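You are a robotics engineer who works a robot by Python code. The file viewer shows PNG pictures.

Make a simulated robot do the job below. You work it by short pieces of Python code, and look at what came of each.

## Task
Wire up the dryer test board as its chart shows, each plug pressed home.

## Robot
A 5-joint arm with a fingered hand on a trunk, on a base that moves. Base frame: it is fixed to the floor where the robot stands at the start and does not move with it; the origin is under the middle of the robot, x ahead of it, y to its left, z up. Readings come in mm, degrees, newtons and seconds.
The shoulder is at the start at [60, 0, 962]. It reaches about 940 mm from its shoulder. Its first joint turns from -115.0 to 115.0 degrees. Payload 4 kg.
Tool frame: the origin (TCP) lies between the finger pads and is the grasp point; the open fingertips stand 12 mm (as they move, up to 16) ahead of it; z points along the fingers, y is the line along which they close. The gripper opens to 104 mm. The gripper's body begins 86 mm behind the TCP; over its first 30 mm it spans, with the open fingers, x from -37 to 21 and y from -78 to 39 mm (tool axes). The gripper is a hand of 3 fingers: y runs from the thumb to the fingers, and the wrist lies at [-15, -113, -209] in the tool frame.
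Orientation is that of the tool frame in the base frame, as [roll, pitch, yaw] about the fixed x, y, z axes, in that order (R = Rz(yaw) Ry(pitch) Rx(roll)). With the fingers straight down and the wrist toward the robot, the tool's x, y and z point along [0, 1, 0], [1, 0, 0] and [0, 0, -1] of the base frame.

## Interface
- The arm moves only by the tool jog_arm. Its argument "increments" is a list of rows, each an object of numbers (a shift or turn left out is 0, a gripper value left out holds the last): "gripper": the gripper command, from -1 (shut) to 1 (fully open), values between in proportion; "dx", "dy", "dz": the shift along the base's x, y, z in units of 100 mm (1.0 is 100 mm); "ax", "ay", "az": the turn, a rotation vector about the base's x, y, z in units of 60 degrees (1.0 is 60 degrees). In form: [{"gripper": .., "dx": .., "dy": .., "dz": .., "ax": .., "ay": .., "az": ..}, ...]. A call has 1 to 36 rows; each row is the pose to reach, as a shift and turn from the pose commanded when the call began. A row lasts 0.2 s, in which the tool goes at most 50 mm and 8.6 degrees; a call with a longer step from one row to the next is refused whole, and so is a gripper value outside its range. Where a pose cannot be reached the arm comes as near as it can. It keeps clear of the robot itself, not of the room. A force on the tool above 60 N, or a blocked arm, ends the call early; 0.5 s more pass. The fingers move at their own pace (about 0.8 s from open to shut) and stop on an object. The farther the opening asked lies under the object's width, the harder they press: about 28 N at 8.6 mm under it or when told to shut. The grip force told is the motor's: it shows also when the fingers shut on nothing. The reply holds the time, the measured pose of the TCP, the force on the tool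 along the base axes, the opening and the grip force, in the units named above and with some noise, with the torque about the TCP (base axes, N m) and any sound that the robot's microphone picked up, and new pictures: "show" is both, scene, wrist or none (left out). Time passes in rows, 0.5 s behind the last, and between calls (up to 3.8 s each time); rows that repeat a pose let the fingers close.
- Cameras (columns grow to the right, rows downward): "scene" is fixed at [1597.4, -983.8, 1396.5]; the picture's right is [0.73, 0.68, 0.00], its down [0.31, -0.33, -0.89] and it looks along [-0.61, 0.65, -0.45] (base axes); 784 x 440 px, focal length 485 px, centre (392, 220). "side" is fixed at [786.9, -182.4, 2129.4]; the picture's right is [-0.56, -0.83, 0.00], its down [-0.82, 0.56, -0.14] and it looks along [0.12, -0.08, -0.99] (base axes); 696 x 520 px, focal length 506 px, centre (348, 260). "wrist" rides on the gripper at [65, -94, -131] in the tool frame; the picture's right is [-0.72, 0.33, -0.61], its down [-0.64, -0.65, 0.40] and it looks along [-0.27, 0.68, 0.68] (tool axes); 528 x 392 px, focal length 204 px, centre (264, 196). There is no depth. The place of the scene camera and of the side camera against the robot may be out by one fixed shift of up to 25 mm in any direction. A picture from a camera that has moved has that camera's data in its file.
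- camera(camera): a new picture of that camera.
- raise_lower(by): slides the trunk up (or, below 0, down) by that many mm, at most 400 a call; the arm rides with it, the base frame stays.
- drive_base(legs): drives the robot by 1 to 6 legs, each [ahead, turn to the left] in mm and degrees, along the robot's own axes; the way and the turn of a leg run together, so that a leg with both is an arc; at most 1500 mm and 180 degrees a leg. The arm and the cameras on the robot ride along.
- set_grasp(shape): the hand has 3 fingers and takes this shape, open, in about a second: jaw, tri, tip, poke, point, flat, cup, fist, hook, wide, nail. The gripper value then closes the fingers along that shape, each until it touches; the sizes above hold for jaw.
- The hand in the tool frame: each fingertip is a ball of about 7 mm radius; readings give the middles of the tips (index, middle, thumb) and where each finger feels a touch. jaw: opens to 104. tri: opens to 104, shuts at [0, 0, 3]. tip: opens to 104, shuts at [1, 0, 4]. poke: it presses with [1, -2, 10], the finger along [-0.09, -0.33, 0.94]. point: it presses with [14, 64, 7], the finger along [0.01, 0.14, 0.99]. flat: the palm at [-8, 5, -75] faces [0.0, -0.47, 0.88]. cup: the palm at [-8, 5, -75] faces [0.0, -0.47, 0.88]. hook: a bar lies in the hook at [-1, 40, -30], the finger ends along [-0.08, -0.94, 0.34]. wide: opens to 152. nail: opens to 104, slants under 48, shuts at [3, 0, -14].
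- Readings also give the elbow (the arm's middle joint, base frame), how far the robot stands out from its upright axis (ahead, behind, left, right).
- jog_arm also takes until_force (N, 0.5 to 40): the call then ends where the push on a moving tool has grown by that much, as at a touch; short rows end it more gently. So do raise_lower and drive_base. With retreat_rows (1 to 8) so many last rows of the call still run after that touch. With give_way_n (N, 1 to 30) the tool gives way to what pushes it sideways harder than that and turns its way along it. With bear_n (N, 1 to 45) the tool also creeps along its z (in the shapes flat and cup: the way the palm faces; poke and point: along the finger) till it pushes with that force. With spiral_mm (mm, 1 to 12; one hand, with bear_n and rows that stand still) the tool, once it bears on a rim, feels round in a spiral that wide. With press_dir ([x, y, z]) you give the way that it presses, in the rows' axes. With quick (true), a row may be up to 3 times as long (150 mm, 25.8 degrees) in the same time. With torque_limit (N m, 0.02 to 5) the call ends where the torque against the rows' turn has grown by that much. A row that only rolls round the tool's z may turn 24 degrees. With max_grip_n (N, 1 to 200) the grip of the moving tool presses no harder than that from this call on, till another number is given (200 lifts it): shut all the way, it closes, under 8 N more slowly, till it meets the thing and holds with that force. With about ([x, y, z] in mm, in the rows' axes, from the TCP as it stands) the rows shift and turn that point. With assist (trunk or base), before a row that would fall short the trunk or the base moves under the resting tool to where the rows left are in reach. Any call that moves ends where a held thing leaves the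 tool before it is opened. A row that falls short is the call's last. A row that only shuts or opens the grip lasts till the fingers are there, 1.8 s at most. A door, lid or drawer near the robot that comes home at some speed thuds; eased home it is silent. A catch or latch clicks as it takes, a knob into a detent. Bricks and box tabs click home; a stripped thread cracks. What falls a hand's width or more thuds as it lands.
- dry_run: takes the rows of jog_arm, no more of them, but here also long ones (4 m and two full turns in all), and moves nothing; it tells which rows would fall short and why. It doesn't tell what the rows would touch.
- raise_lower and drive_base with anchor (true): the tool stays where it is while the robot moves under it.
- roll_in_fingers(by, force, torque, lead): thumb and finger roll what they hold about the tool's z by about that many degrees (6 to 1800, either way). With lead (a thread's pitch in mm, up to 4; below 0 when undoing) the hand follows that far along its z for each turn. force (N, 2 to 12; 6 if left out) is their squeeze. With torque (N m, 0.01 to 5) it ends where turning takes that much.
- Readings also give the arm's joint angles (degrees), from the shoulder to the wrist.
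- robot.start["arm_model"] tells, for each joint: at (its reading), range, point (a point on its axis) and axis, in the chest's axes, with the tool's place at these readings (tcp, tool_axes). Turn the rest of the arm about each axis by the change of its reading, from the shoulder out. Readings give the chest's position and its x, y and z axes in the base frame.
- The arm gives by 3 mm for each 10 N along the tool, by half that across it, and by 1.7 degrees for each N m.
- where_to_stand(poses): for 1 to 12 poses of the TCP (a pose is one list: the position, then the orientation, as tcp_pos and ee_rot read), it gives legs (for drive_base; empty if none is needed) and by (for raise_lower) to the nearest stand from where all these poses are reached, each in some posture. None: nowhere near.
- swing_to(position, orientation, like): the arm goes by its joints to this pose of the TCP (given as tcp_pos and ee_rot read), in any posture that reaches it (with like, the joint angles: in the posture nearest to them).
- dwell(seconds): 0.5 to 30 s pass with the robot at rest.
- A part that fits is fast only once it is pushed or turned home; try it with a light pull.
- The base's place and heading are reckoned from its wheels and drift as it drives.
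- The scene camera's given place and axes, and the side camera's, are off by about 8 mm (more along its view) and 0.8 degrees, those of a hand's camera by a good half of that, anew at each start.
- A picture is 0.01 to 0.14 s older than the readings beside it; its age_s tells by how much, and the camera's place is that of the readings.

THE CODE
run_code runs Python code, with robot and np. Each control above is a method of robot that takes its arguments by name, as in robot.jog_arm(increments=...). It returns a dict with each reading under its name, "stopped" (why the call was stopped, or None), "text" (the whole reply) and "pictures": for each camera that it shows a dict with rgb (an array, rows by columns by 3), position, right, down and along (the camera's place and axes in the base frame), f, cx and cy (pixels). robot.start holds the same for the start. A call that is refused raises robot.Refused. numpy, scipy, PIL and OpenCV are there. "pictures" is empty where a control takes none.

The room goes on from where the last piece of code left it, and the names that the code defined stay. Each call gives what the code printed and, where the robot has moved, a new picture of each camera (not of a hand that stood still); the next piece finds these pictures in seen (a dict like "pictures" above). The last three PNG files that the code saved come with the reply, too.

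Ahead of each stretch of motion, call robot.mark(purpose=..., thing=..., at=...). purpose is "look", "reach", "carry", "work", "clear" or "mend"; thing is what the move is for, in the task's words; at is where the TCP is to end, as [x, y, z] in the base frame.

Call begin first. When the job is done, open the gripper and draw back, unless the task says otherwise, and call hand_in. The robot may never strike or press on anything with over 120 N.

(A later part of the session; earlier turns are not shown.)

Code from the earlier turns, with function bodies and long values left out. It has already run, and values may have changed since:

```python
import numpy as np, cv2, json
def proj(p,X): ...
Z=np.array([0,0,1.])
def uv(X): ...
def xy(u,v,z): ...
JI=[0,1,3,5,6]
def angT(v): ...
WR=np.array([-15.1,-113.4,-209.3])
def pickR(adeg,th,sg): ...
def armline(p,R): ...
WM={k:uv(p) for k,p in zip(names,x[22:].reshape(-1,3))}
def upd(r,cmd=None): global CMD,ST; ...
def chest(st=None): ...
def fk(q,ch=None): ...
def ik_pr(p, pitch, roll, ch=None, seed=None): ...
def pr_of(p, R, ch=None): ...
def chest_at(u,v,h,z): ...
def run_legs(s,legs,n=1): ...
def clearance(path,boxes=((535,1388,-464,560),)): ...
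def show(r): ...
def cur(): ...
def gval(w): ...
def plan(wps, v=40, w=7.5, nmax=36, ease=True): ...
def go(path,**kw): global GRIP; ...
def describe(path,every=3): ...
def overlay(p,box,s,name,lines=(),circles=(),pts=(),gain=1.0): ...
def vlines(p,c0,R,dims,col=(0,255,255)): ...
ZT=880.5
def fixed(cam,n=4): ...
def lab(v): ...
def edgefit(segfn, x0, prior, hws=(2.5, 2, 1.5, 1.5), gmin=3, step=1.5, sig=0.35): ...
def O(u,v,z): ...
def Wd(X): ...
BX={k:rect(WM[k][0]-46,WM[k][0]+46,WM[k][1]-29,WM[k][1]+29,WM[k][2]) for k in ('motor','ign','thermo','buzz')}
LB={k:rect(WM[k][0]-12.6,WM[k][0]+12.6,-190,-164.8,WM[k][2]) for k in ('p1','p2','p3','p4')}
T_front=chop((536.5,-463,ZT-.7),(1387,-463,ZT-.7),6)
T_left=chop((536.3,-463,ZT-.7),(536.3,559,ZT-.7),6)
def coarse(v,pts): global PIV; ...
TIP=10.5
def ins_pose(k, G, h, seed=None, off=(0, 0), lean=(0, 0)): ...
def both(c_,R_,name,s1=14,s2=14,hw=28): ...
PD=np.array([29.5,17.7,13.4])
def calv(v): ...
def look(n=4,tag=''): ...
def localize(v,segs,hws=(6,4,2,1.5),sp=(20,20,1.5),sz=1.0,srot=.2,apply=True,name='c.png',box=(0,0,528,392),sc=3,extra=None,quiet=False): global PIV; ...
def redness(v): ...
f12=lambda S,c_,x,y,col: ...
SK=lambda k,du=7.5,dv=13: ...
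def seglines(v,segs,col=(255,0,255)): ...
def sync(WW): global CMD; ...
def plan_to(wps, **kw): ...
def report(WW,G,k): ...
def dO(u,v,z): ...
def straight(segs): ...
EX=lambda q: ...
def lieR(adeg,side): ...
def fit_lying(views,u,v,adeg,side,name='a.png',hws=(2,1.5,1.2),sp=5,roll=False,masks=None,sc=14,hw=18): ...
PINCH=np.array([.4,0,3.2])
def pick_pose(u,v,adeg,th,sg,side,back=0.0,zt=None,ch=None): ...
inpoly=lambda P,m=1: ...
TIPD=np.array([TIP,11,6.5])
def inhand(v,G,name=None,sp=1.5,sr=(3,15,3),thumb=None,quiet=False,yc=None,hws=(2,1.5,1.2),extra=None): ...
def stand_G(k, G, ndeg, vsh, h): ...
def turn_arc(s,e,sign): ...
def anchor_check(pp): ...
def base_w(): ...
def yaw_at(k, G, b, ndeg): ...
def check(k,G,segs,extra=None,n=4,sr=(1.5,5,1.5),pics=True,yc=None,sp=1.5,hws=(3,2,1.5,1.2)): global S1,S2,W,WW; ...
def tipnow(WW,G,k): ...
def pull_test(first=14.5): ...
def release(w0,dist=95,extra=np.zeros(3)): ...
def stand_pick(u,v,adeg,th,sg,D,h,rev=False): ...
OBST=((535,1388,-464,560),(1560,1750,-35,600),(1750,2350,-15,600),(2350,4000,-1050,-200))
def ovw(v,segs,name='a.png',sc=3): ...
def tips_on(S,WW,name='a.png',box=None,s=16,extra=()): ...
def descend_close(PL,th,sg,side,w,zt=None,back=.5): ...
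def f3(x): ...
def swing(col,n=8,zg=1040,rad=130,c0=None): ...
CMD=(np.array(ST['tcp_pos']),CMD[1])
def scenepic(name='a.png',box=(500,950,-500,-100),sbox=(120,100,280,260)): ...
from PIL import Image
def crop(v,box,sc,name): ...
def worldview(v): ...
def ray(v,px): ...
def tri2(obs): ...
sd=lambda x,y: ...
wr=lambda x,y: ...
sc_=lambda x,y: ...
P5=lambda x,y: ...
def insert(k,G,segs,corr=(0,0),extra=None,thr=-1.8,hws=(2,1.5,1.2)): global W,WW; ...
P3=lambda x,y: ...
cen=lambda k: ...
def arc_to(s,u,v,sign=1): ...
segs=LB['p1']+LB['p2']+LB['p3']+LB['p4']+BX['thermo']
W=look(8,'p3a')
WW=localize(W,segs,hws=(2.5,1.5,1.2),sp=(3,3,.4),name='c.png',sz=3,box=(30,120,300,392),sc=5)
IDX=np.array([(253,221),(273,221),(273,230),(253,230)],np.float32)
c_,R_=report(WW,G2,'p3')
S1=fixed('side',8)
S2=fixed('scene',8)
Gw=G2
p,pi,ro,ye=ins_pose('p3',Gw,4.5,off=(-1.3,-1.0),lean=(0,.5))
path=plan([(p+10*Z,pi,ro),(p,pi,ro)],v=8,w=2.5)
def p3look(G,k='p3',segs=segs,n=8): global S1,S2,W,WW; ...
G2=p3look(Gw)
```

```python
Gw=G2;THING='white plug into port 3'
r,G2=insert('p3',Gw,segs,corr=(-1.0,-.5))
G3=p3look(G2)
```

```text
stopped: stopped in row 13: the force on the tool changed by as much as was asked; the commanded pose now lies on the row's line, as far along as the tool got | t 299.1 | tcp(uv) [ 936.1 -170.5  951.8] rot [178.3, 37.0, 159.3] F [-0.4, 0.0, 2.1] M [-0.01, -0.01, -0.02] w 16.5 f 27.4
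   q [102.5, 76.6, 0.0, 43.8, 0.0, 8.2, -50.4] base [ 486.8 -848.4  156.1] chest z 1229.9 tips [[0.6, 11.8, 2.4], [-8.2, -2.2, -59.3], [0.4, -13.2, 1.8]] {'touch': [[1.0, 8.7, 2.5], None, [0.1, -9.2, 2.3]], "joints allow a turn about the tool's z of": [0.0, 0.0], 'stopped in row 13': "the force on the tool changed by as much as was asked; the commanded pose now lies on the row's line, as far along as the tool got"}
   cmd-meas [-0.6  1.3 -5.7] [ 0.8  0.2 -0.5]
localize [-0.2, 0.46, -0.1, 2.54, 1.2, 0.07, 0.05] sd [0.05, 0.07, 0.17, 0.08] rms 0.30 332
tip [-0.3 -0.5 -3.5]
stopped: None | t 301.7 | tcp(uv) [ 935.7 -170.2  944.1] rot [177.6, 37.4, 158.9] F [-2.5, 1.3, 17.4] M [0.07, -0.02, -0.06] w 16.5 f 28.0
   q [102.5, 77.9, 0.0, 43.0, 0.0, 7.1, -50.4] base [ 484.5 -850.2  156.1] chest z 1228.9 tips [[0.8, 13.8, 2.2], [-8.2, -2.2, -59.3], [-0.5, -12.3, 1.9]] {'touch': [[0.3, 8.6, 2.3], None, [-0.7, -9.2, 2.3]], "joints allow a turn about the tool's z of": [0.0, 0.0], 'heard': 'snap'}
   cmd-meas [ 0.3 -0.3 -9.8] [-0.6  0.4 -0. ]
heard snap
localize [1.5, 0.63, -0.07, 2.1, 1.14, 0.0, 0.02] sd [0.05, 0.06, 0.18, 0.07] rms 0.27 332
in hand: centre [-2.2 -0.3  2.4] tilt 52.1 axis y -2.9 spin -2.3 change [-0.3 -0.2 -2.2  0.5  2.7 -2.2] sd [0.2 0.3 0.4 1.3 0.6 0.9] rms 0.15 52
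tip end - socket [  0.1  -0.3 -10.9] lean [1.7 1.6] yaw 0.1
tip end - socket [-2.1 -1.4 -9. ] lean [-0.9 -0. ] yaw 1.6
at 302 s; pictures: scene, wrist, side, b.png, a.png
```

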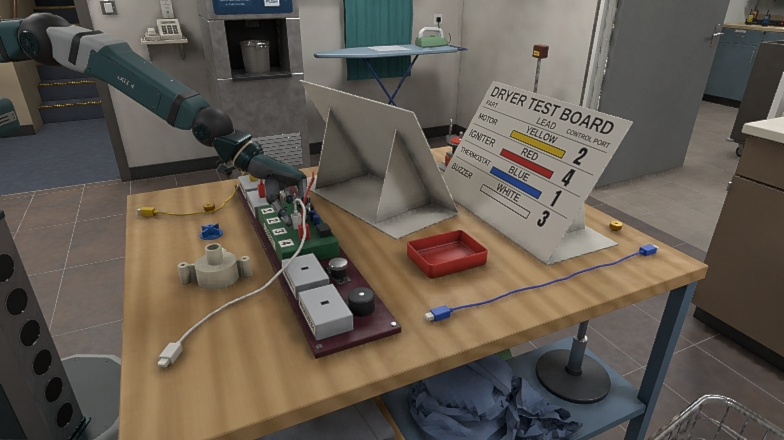

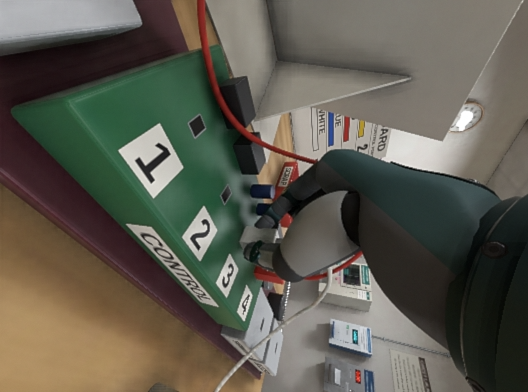

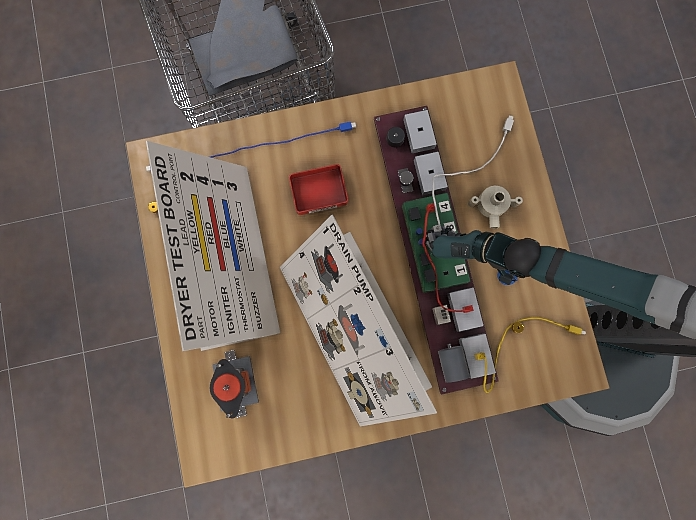

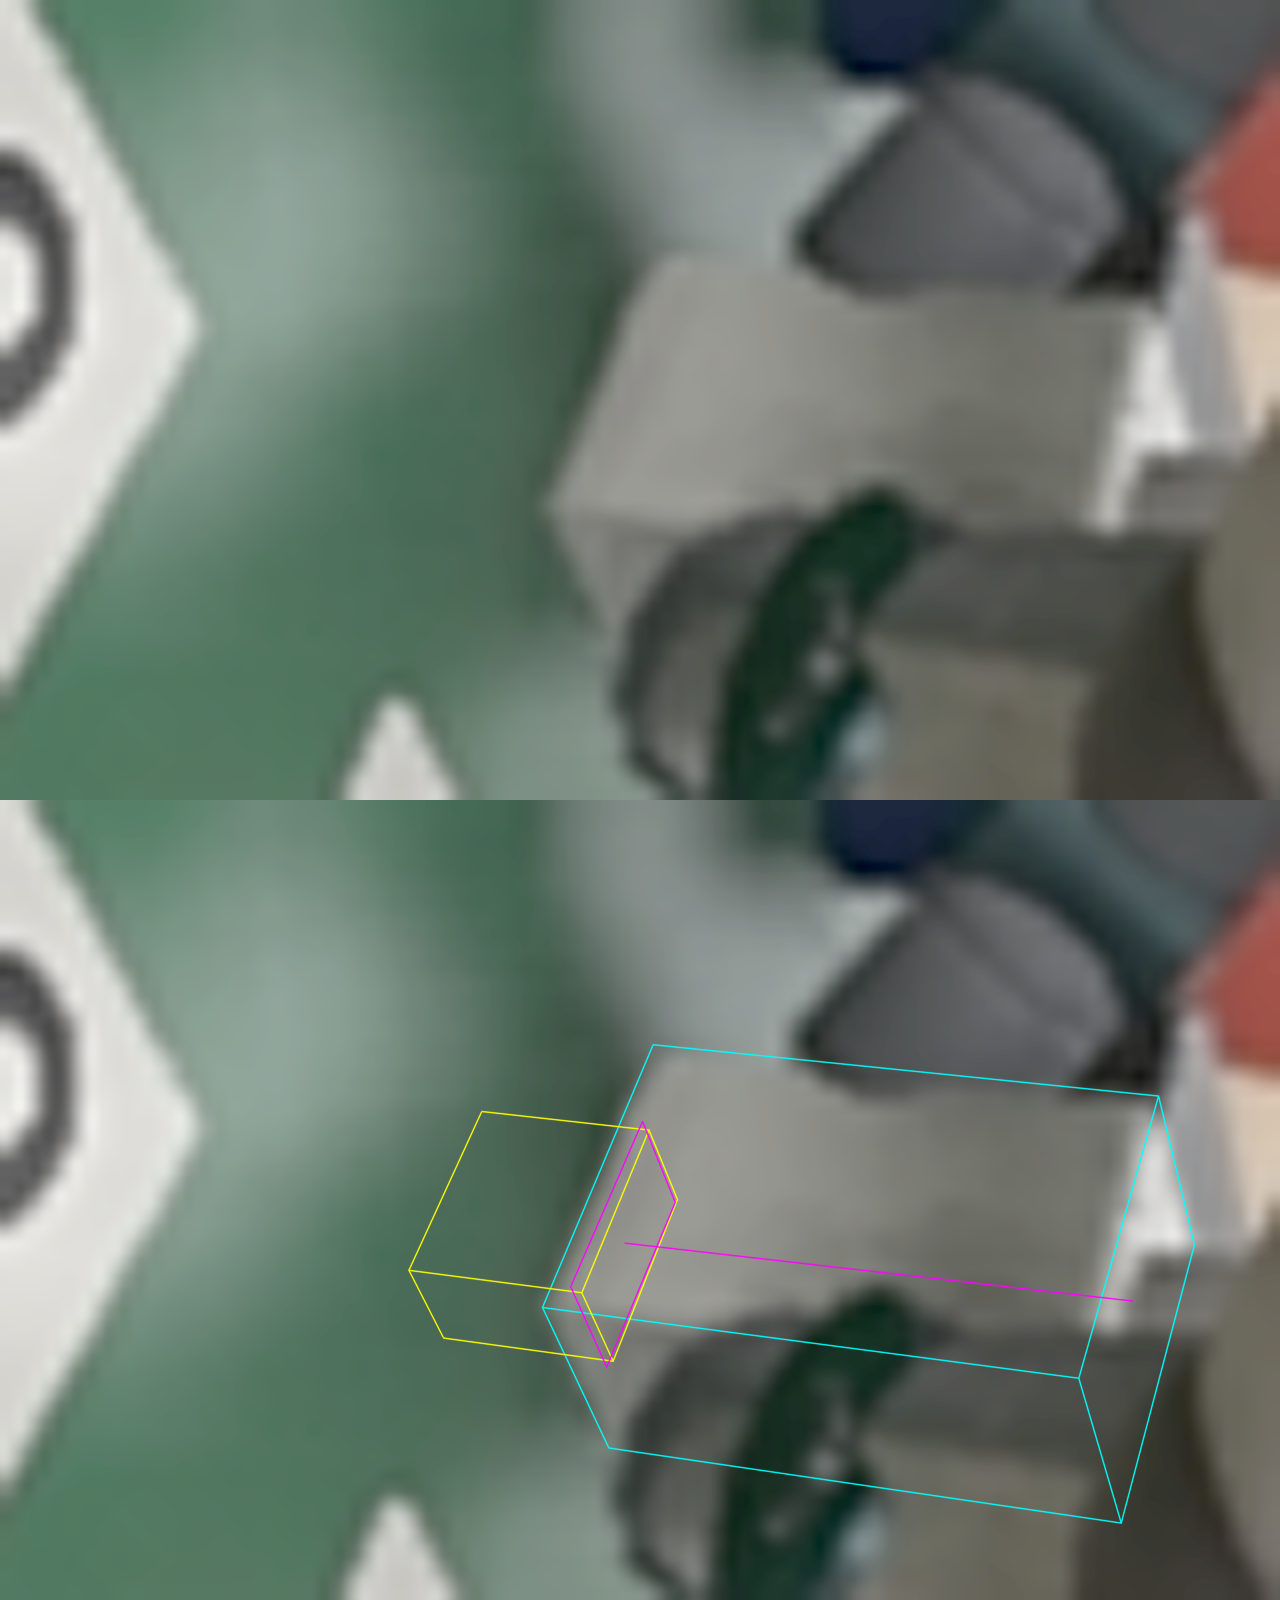

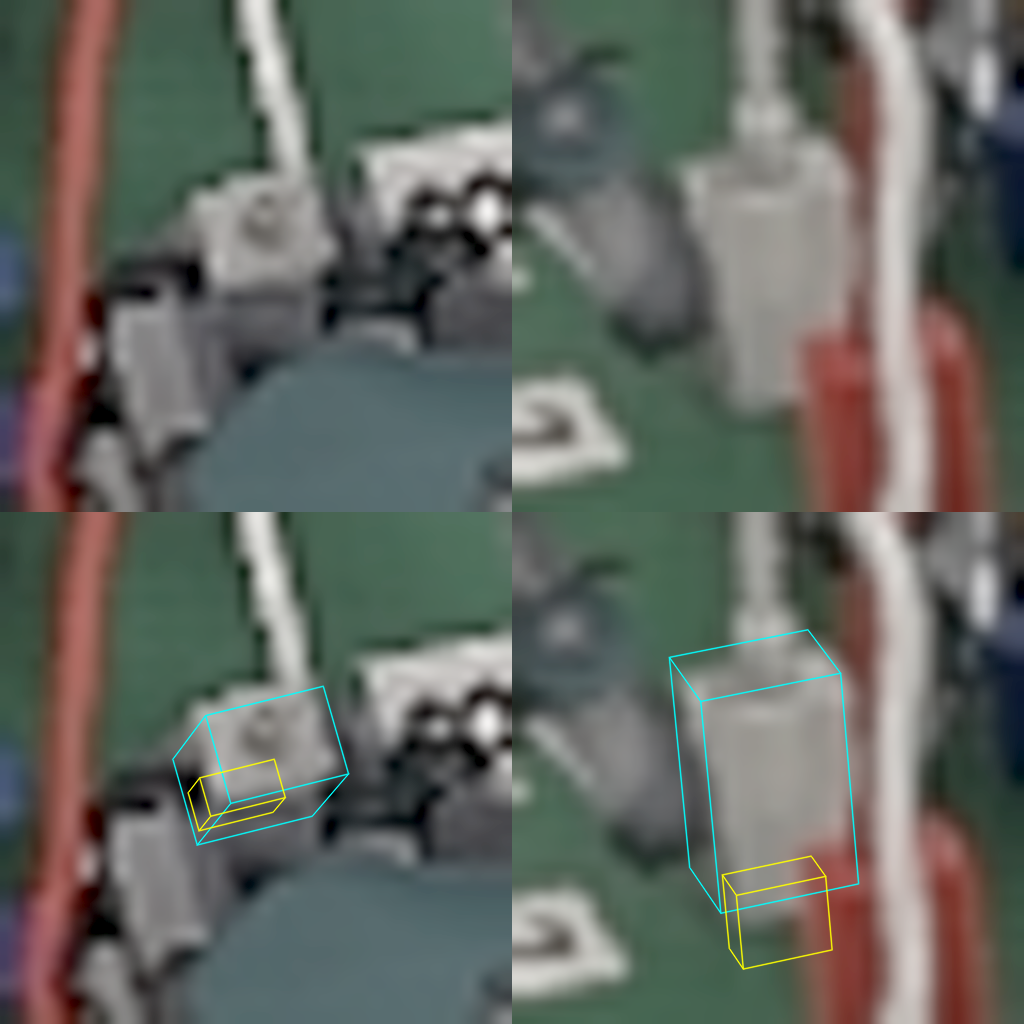

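```python
f=pull_test(15.5);print('pull',f)
W=look(2,'pt');WW=localize(W,segs,hws=(2.5,1.5,1.2),sp=(3,3,.4),name=None,sz=3);G4,_=inhand(W,G3,sr=(2,5,2),yc=G3[0][1],quiet=True,extra=inpoly(IDX,0));t=tipnow(WW,G4,'p3');print(t)
overlay(WW,(205,210,285,260),12,'a.png',gain=1.6)
PY=np.array([688.1,-415.5,240.]);TH_=38
R=pickR(PY[2],TH_,1);w,d,el=armline(xy(PY[0],PY[1],890),R);print(uv(w),angT(-d),el)
s=base_w();print(s)
for D in (580,600,620):
    for h in (200,204):
        e=stand_pick(PY[0],PY[1],PY[2],TH_,1,D,h,True);lg=arc_to(s,e[0],e[1],-1);pp=run_legs(s,lg,10);print(D,e,lg,pp[-1],clearance(pp,OBST))
```

```text
stopped: None | t 303.4 | tcp(uv) [ 935.6 -170.   945.9] rot [178.6, 37.0, 159.5] F [3.1, 0.9, -2.4] M [0.0, 0.01, 0.11] w 16.4 f 28.4
   q [102.5, 77.0, 0.0, 43.8, 0.0, 8.0, -50.4] base [ 487.1 -849.4  156.1] chest z 1229.8 tips [[1.0, 12.5, 3.0], [-8.2, -2.2, -59.3], [1.3, -13.3, 2.3]] {'mean force': [3.43, 1.43, -2.27], 'touch': [[1.4, 8.3, 2.3], None, [0.9, -9.0, 1.8]], "joints allow a turn about the tool's z of": [0.0, 0.0]}
   cmd-meas [ 0.4 -0.6  3.9] [ 0.2  0.  -0. ]
pull -2.27
localize [-1.98, -0.43, -0.66, 0.53, 0.46, -0.04, 0.16] sd [0.13, 0.11, 0.18, 0.14] rms 0.31 224
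[ -1.   -2.5 -10.3]
[ 648.4 -257.5 1064.2] 110.75136854450732 39.00062918859072
[ 516.1 -808.8  154.5]
580 [ 910.3 -779.4  200. ] [[-413.69082943775015, 59.578229199509735]] [ 910.3 -779.4  214.1] -10.711539979595898
580 [ 908.7 -775.5  204. ] [[-413.12264230525886, 60.738310652567804]] [ 908.7 -775.5  215.2] -12.508025840438279
600 [ 917.3 -798.1  200. ] [[-416.7447020524509, 54.101474875629435]] [ 917.3 -798.1  208.6] -0.041488655733814994
600 [ 915.8 -794.2  204. ] [[-415.9029600073236, 55.2255686082712]] [ 915.8 -794.2  209.7] -2.5226212528306746
620 [ 924.4 -816.8  200. ] [[-421.0661722196636, 48.80116981750547]] [ 924.4 -816.8  203.3] 13.791374240376285
620 [ 922.9 -812.9  204. ] [[-419.9677119608285, 49.8861167762434]] [ 922.9 -812.9  204.4] 10.670227717365378
at 303 s; pictures: scene, wrist, side, a.png
```

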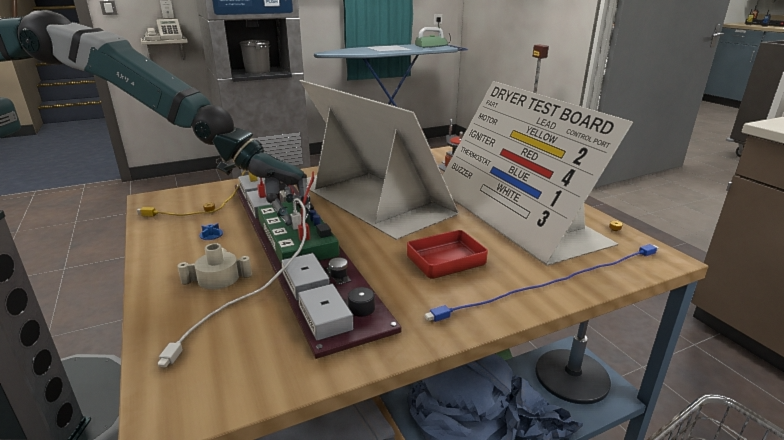

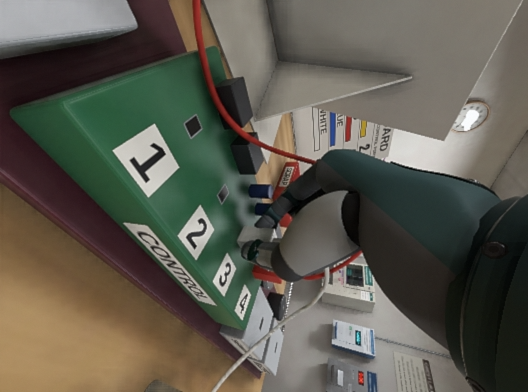

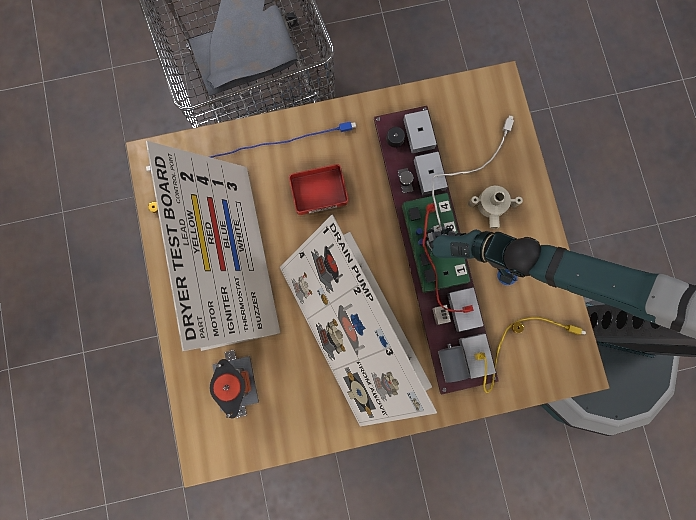

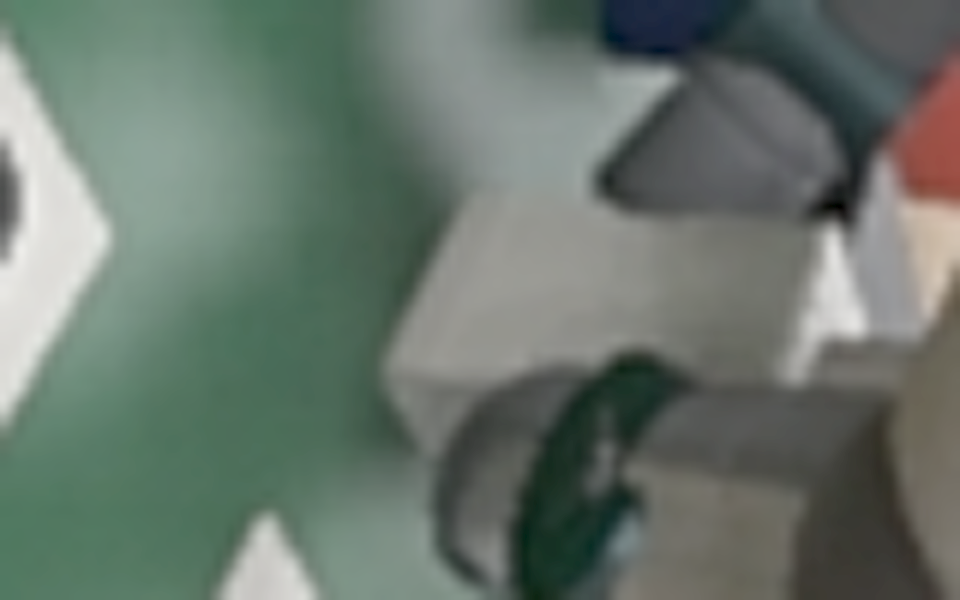

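```python
THING='white plug'
r=release(17,dist=95,extra=dO(0,-12,15))
W=look(3,'rel');ovw(W,LB['p1']+LB['p2']+LB['p3']+LB['p4']+BX['ign']+BX['thermo']+T_front,'a.png',3)
```

```text
stopped: None | t 306.3 | tcp(uv) [ 880.7 -184.8 1036.7] rot [178.3, 36.9, 161.8] F [0.0, -0.5, -0.1] M [-0.01, 0.02, 0.0] w 31.5 f 0.0
   q [99.8, 57.1, 0.0, 67.8, 0.0, 3.6, -50.3] base [ 486.4 -848.2  156.1] chest z 1229.5 tips [[-0.7, 23.8, 4.7], [-9.2, -3.8, -46.9], [-0.7, -24.6, 2.8]] {"joints allow a turn about the tool's z of": [0.0, 0.0]}
   cmd-meas [-1.4 -1.1  1.9] [ 0.  -0.1  0.2]
at 306 s; pictures: scene, wrist, side, a.png
```

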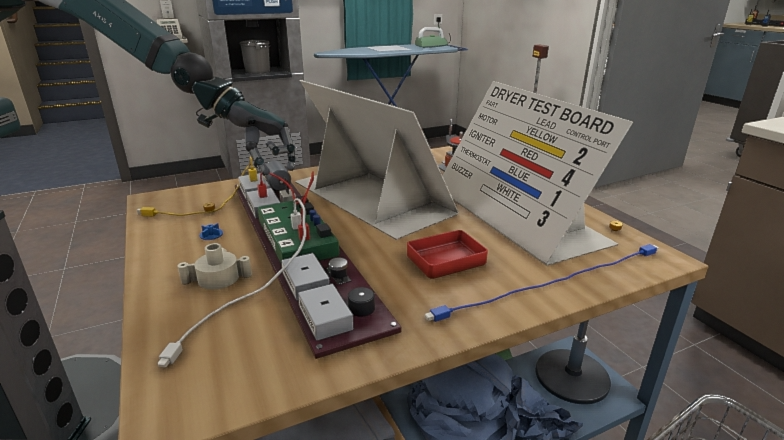

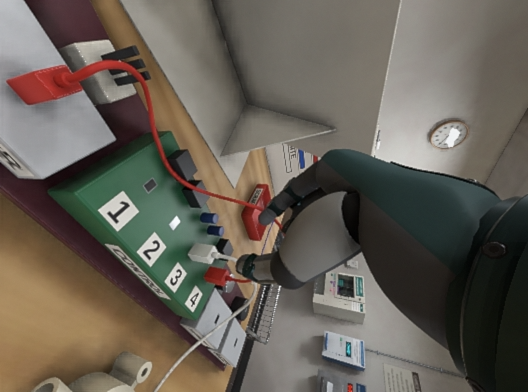

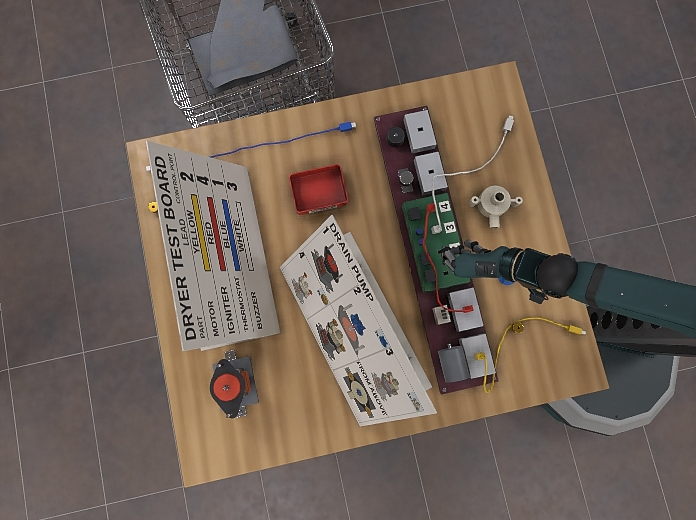

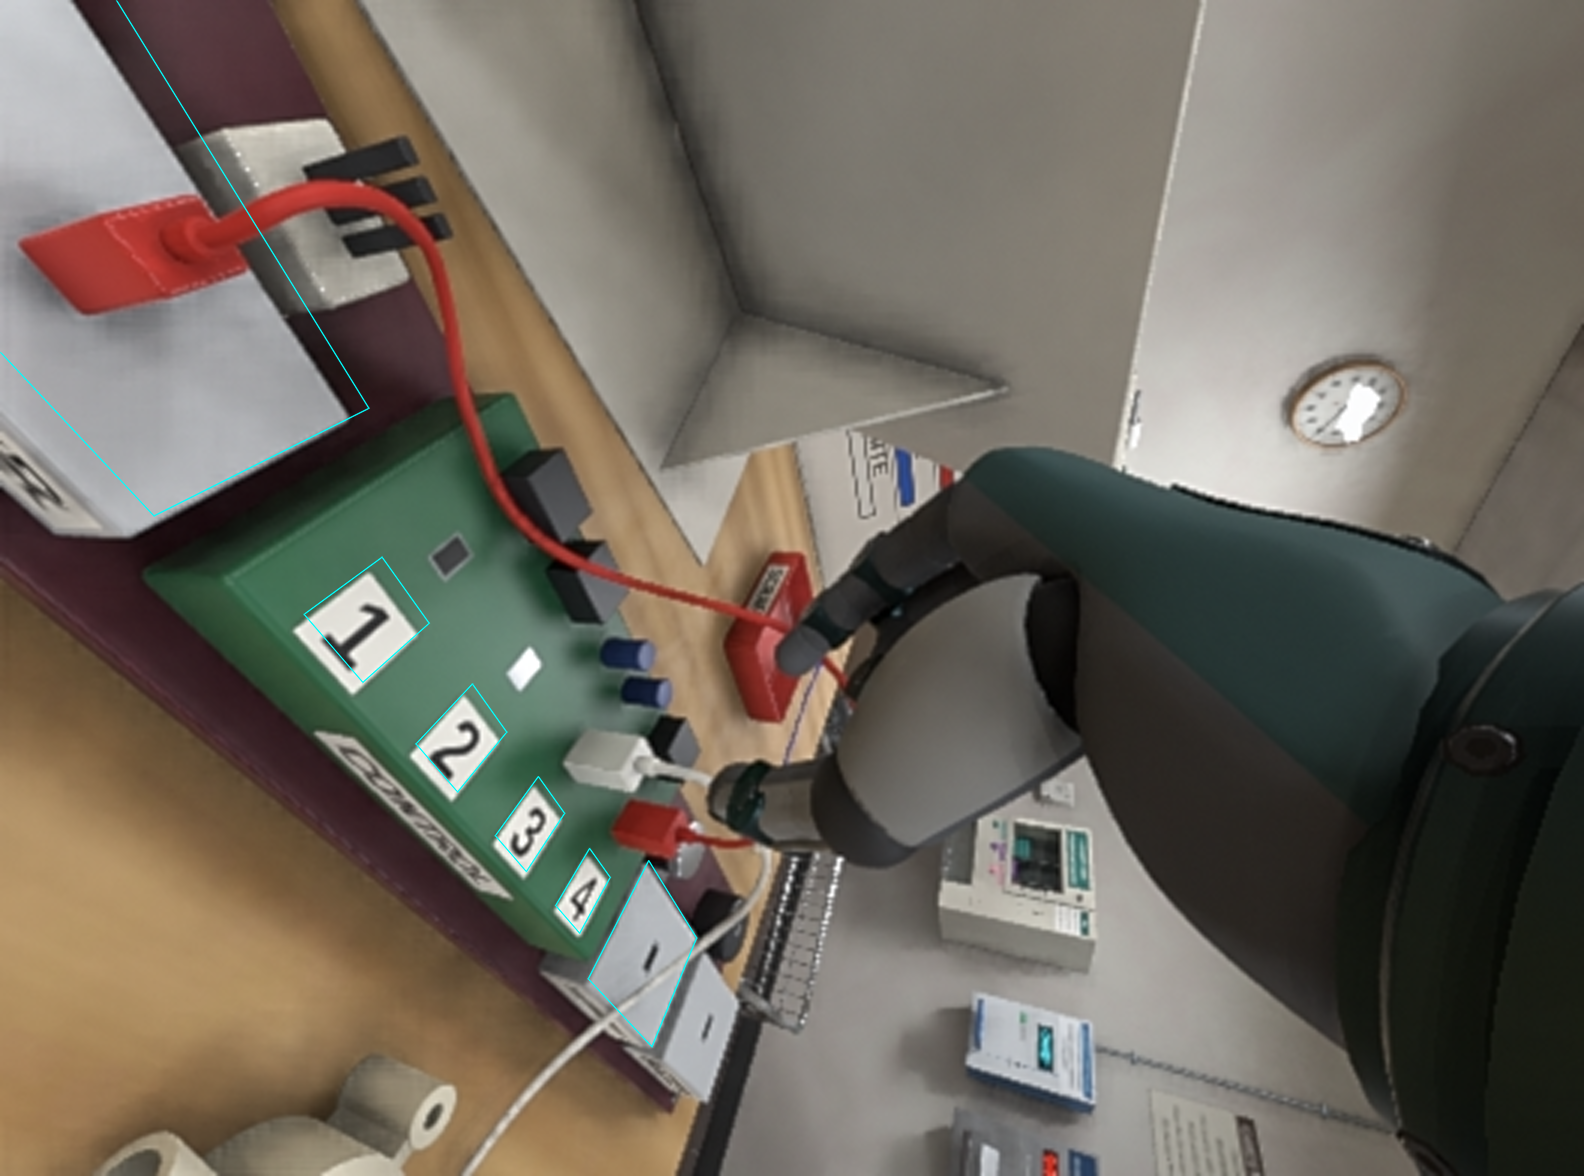

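```python
coarse(W,[(cen('p1'),P3(356,634)),(cen('p2'),P3(455,749)),(cen('p3'),P3(527,831)),(cen('p4'),P3(582,896)),(BX['ign'][2][0],P3(350,420)),(BX['ign'][1][0],P3(130,535))])
WW=localize(W,LB['p1']+LB['p2']+LB['p3']+LB['p4']+BX['ign']+BX['thermo'],hws=(2.5,1.5,1.2),sp=(3,3,1.5),name='c.png',sz=3);s=base_w();print(s)
e=stand_pick(PY[0],PY[1],PY[2],TH_,1,612,204,True);lg=arc_to(s,e[0],e[1],-1);e=stand_pick(PY[0],PY[1],PY[2],TH_,1,612,run_legs(s,lg)[-1][2],True);lg=arc_to(s,e[0],e[1],-1)
pp=run_legs(s,lg,10);print(e,lg,pp[-1],clearance(pp,OBST))
# the hover pose as seen from the new stand, carried back to the present one
ch2=chest_at(*pp[-1],chest()[0][2]);R=pickR(PY[2],TH_,1);p2=xy(PY[0],PY[1],ZT+8.5)-R@PINCH;pi,ro,er=pr_of(p2,R,ch2);q2=ik_pr(p2,pi,ro,ch2);print(pi,ro,er,q2[JI])
qh=ik_pr(p2+170*Z,pi-12,ro,ch2);print(qh[JI])
for b in [s]+list(pp[1::2]):
    t,Rr=fk(qh,chest_at(*b,chest()[0][2]))[:2];print(uv(t),uv(t+Rr@WR),uv(t+Rr@np.array([65,-94,-131.])))
```

```text
coarse [-0.1 -4.5  1. ] 3.052054382716752
localize [1.03, 2.42, -0.07, 1.34, 0.85, -0.09, 0.0] sd [0.06, 0.25, 0.2, 0.13] rms 0.24 327
[ 503.5 -798.3  153.5]
[ 919.8 -804.9  204.5] [[-430.54927916947827, 51.16103933246541]] [ 919.8 -804.9  204.7] 2.91256494241469
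140.99557073861493 127.60417573602903 [-0.  0. -0.] [ 93.9  73.5  61.6  96.  127.6]
[ 94.   44.6  81.5  92.8 127.6]
[ 662.2 -372.9 1061.7] [ 740.4 -277.2 1265.8] [ 769.8 -274.1 1156. ]
[ 664.2 -382.8 1061.7] [ 724.1 -274.7 1265.8] [ 752.5 -266.5 1156. ]
[ 667.9 -392.2 1061.7] [ 707.7 -275.2 1265.8] [ 734.2 -262.  1156. ]
[ 673.3 -400.7 1061.7] [ 691.6 -278.6 1265.8] [ 715.3 -260.9 1156. ]
[ 680.  -408.2 1061.7] [ 676.4 -284.8 1265.8] [ 696.6 -263.1 1156. ]
[ 688.  -414.4 1061.7] [ 662.5 -293.6 1265.8] [ 678.5 -268.7 1156. ]
at 306 s; pictures: c.png
```

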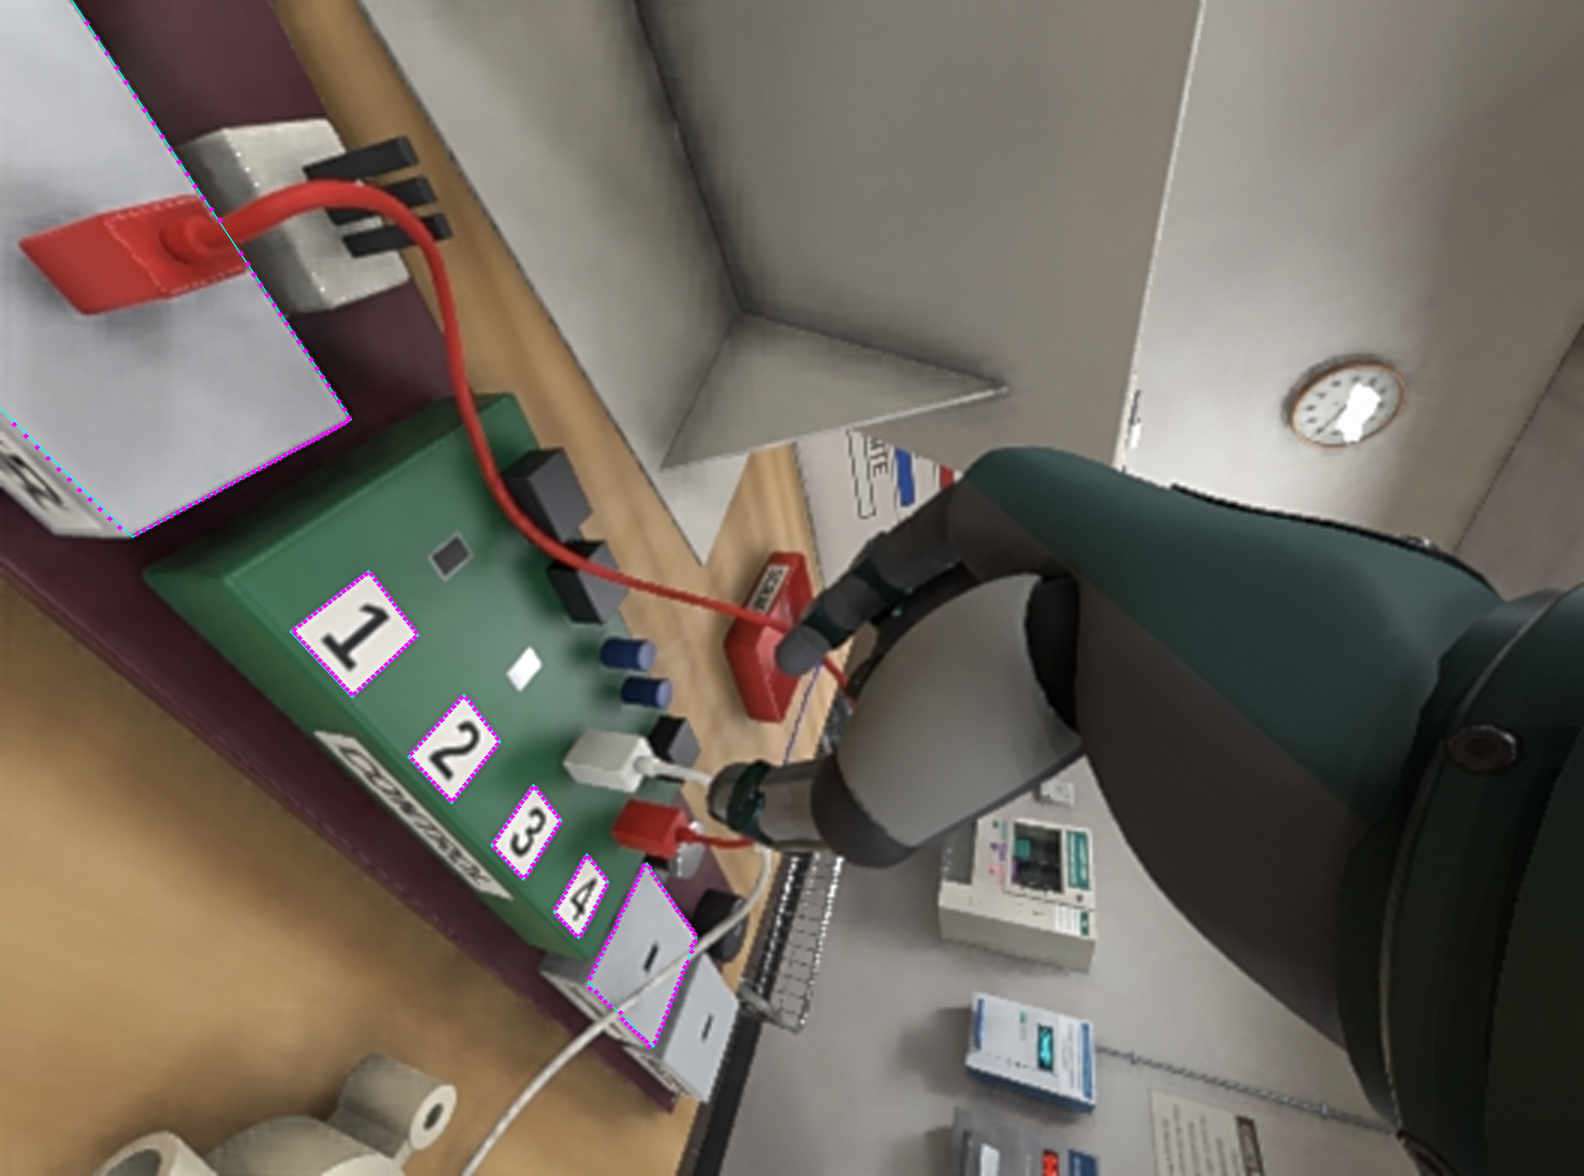

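```python
THING='yellow plug'
qh=ik_pr(p2+125*Z,pi-8,ro,ch2);th_=fk(qh,chest())[0];print(Wd(th_),qh[JI])
path=plan([(O(800,-262,1065),80,35),(th_,pi-8,ro,gval(32))],v=40,w=8.0);describe(path,3)
```

```text
[ 662.2 -372.9 1017.5] [ 94.   52.   77.7  93.4 127.6]
26 rows; all in range: True
[ 874.3 -190.8 1040.9] wrist [ 774.1 -312.9 1219.7] cam [ 750.5 -291.  1110.6] q [ 99.9  55.8  68.7   5.7 -46.8] g -0.31
[ 844.2 -219.3 1052.1] wrist [ 774.4 -319.5 1257. ] cam [ 725.5 -287.  1159.7] q [100.2  51.4  70.4  18.2 -25.5] g -0.31
[ 814.3 -247.4 1059.3] wrist [ 775.7 -325.2 1281.5] cam [ 714.4 -277.7 1198.3] q [100.6  48.7  71.2  30.2  -4.4] g -0.31
[ 784.5 -274.9 1063.1] wrist [ 775.7 -330.6 1294.9] cam [ 715.4 -267.1 1222.5] q [100.9  46.8  72.2  41.4  16.5] g -0.31
[ 754.6 -302.2 1064.1] wrist [ 772.6 -335.1 1299.6] cam [ 724.4 -259.4 1229.8] q [100.9  45.5  73.8  52.   37.6] g -0.31
[ 724.3 -329.5 1060.7] wrist [ 765.3 -337.  1295.6] cam [ 735.9 -258.4 1219. ] q [100.5  44.8  75.7  62.2  58.7] g -0.31
[ 693.6 -356.8 1052.1] wrist [ 753.2 -334.2 1282. ] cam [ 744.3 -266.  1191.5] q [99.3 45.2 77.5 72.1 80.2] g -0.33
[ 662.3 -384.2 1038.5] wrist [ 735.4 -324.4 1257.5] cam [ 744.5 -281.9 1152.5] q [ 97.3  47.1  78.4  82.  102. ] g -0.35
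[ 630.8 -411.5 1020.1] wrist [ 710.5 -307.6 1219.5] cam [ 734.  -302.9 1108.4] q [ 94.4  51.1  77.9  91.8 124. ] g -0.38
[ 625.6 -416.  1016.6] wrist [ 705.5 -304.3 1211.7] cam [ 731.2 -306.6 1100.9] q [ 93.8  52.   77.7  93.4 127.6] g -0.38
at 306 s; pictures: none, as the robot has not moved
```

```python
robot.mark(purpose='reach',thing=THING,at=[float(x) for x in O(*uv(p2))])
r=go(path)
r=robot.drive_base(legs=lg);upd(r);show(r);print(base_w(),Wd(CMD[0]),cur()[1:])
W=look(4,'yh');ovw(W,BX['motor']+T_front+T_left,'a.png',3)
```

```text
stopped: None | t 312.0 | tcp(uv) [ 625.8 -416.9 1014.3] rot [-172.5, 32.8, -5.7] F [-0.5, 0.2, -0.2] M [0.01, 0.0, -0.05] w 31.4 f 0.0
   q [94.0, 52.3, 0.0, 77.4, 0.0, 93.3, 127.6] base [ 486.4 -848.2  156.1] chest z 1229.5 tips [[-0.7, 23.8, 4.7], [-9.2, -3.8, -46.9], [-0.7, -24.6, 2.8]] {"joints allow a turn about the tool's z of": [0.0, 0.0]}
   cmd-meas [-0.2  0.9  2.3] [-0.1 -0.1  0.3]
stopped: None | t 315.2 | tcp(uv) [ 649.3 -458.6 1015.1] rot [-172.8, 32.7, 45.5] F [0.0, -0.5, 0.4] M [-0.02, 0.01, -0.01] w 31.4 f 0.0
   q [94.0, 52.4, 0.0, 77.2, 0.0, 93.4, 127.5] base [ 900.3 -837.8 -152.5] chest z 1229.6 tips [[-0.7, 23.8, 4.7], [-9.2, -3.8, -46.9], [-0.7, -24.6, 2.8]] {}
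[ 917.4 -806.8  204.9] [ 683.9 -416.5 1016. ] (np.float64(133.08434796308788), np.float64(127.89712518862736))
at 315 s; pictures: scene, wrist, side, a.png
```

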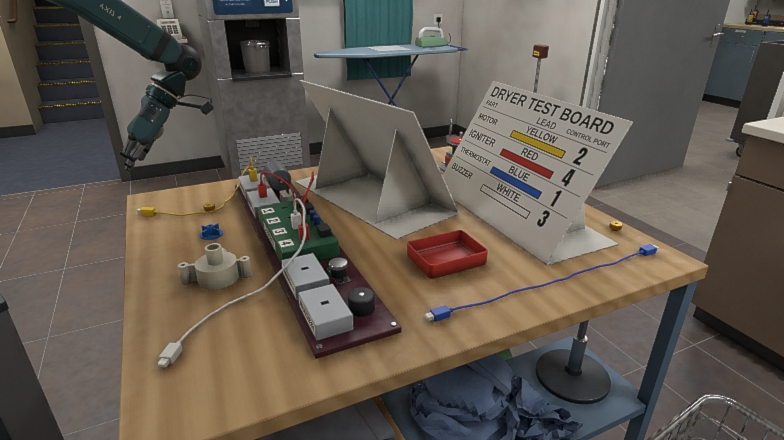

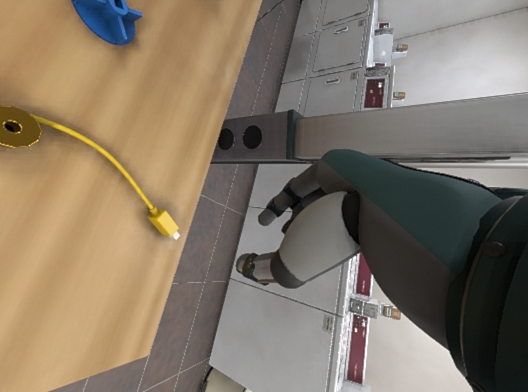

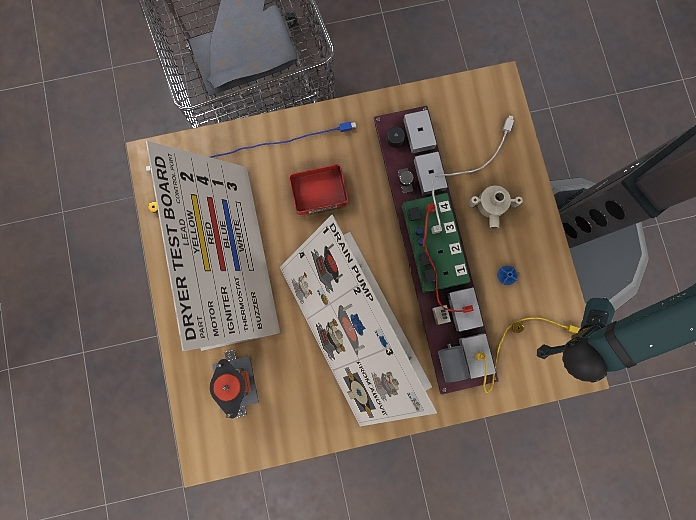

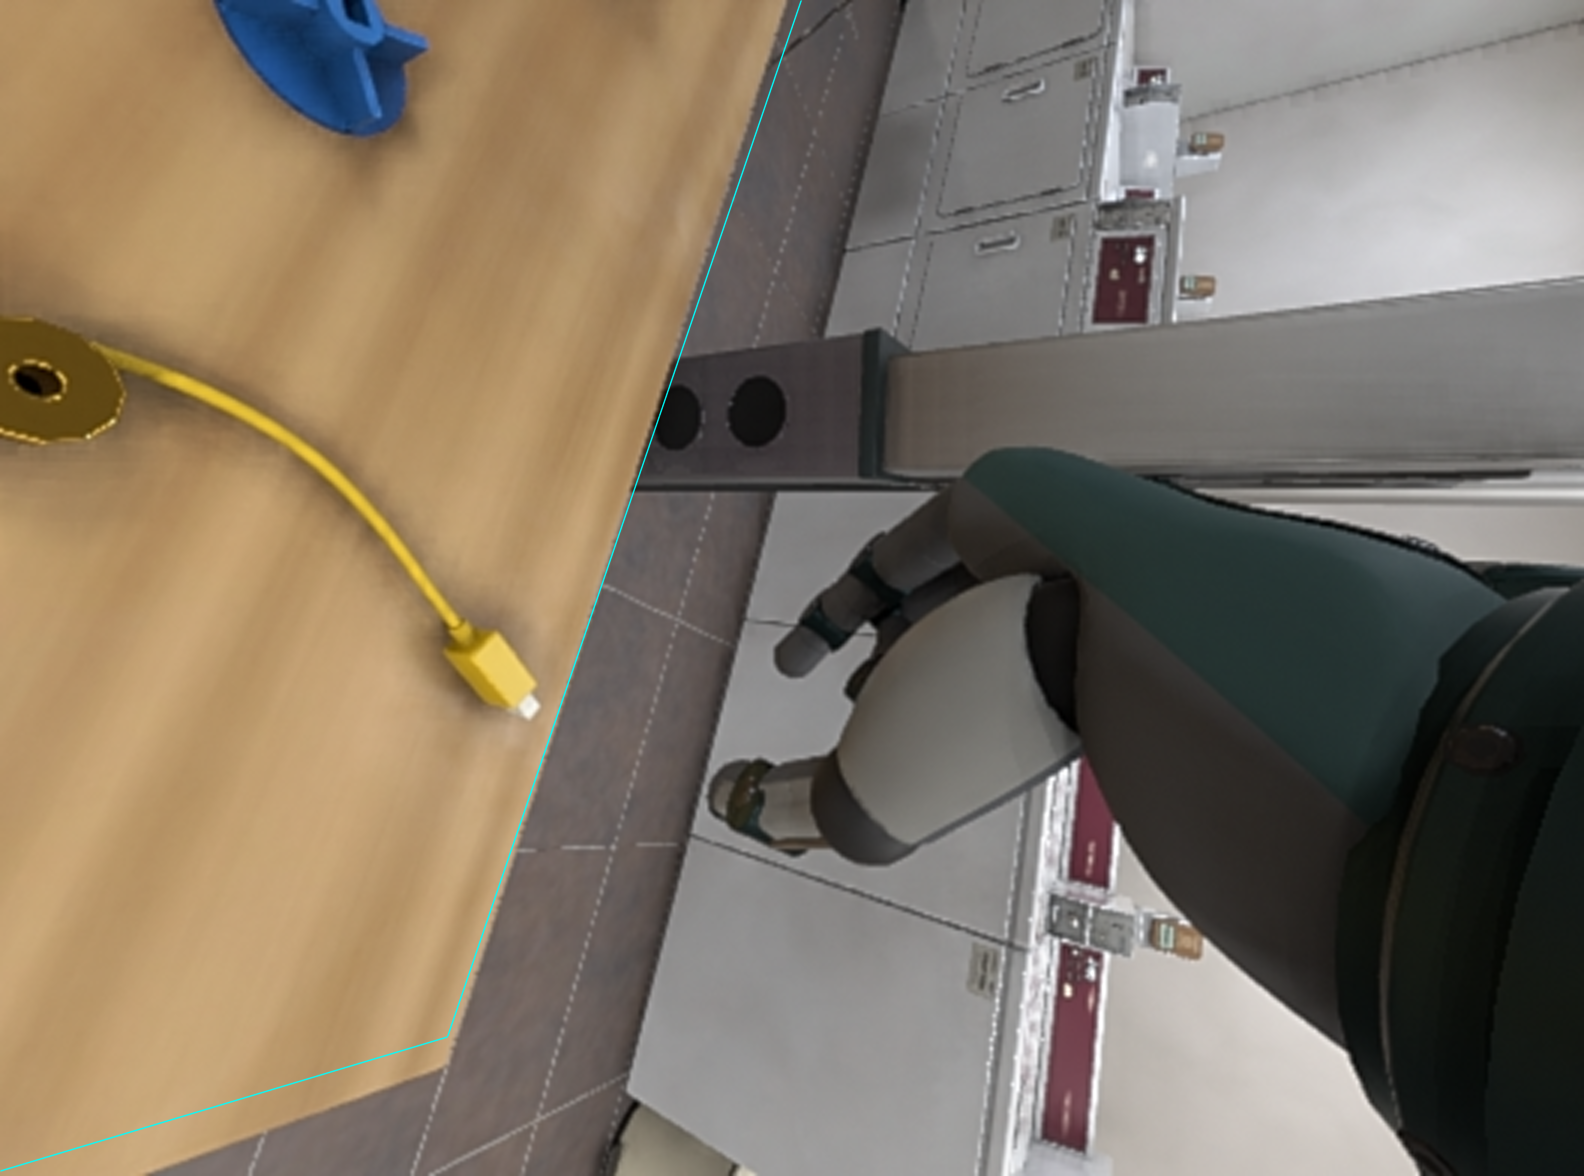

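```python
coarse(W,[((536.3,-463.3,880),P3(447,1066)),((688.1,-415.5,889.5),P3(491,670)),((721,-285,895),P3(38,380))])
WW=localize(W,T_front+T_left[:2],hws=(5,3,2,1.5),sp=(8,8,1.5),name='c.png',sz=1);print(base_w())
PY2=fit_lying([WW],688.1,-415.5,240,True,name='a.png',hw=24,sc=12)[0]
for th in (35,38,41):
    p,pi,ro,e=pick_pose(*PY2[:3],th,1,True);print(th,Wd(p),pi,ro,e,ik_pr(p,pi,ro)[JI])
```

```text
coarse [-10.7  -0.    0.9] 1.44258602507508
localize [-0.51, -0.85, 0.44, -0.02, 0.08, -0.23, -0.01] sd [0.92, 1.09, 0.25, 0.99] rms 0.15 171
[ 919.7 -811.9  203.5]
lying [ 688.1 -414.3  238.5    0.6   -0.1   -0. ] sd [0.1 0.3 0.6 0.4 0.3 0.5] rms 0.19 112
35 [ 688.8 -413.1  892. ] 139.13041208574347 130.31208248018095 [-0.1  0.3 -0.4] [ 93.   72.7  62.1  94.3 130.3]
38 [ 688.9 -412.9  891.9] 140.98280509243511 128.31232780399054 [ 0.2 -0.5  0.8] [ 93.1  74.6  59.1  97.3 128.3]
41 [ 689.  -412.8  891.8] 142.89050772491072 126.27491059882072 [ 0.5 -1.1  1.9] [ 93.3  76.7  55.9 100.3 126.3]
at 315 s; pictures: c.png, a.png
```

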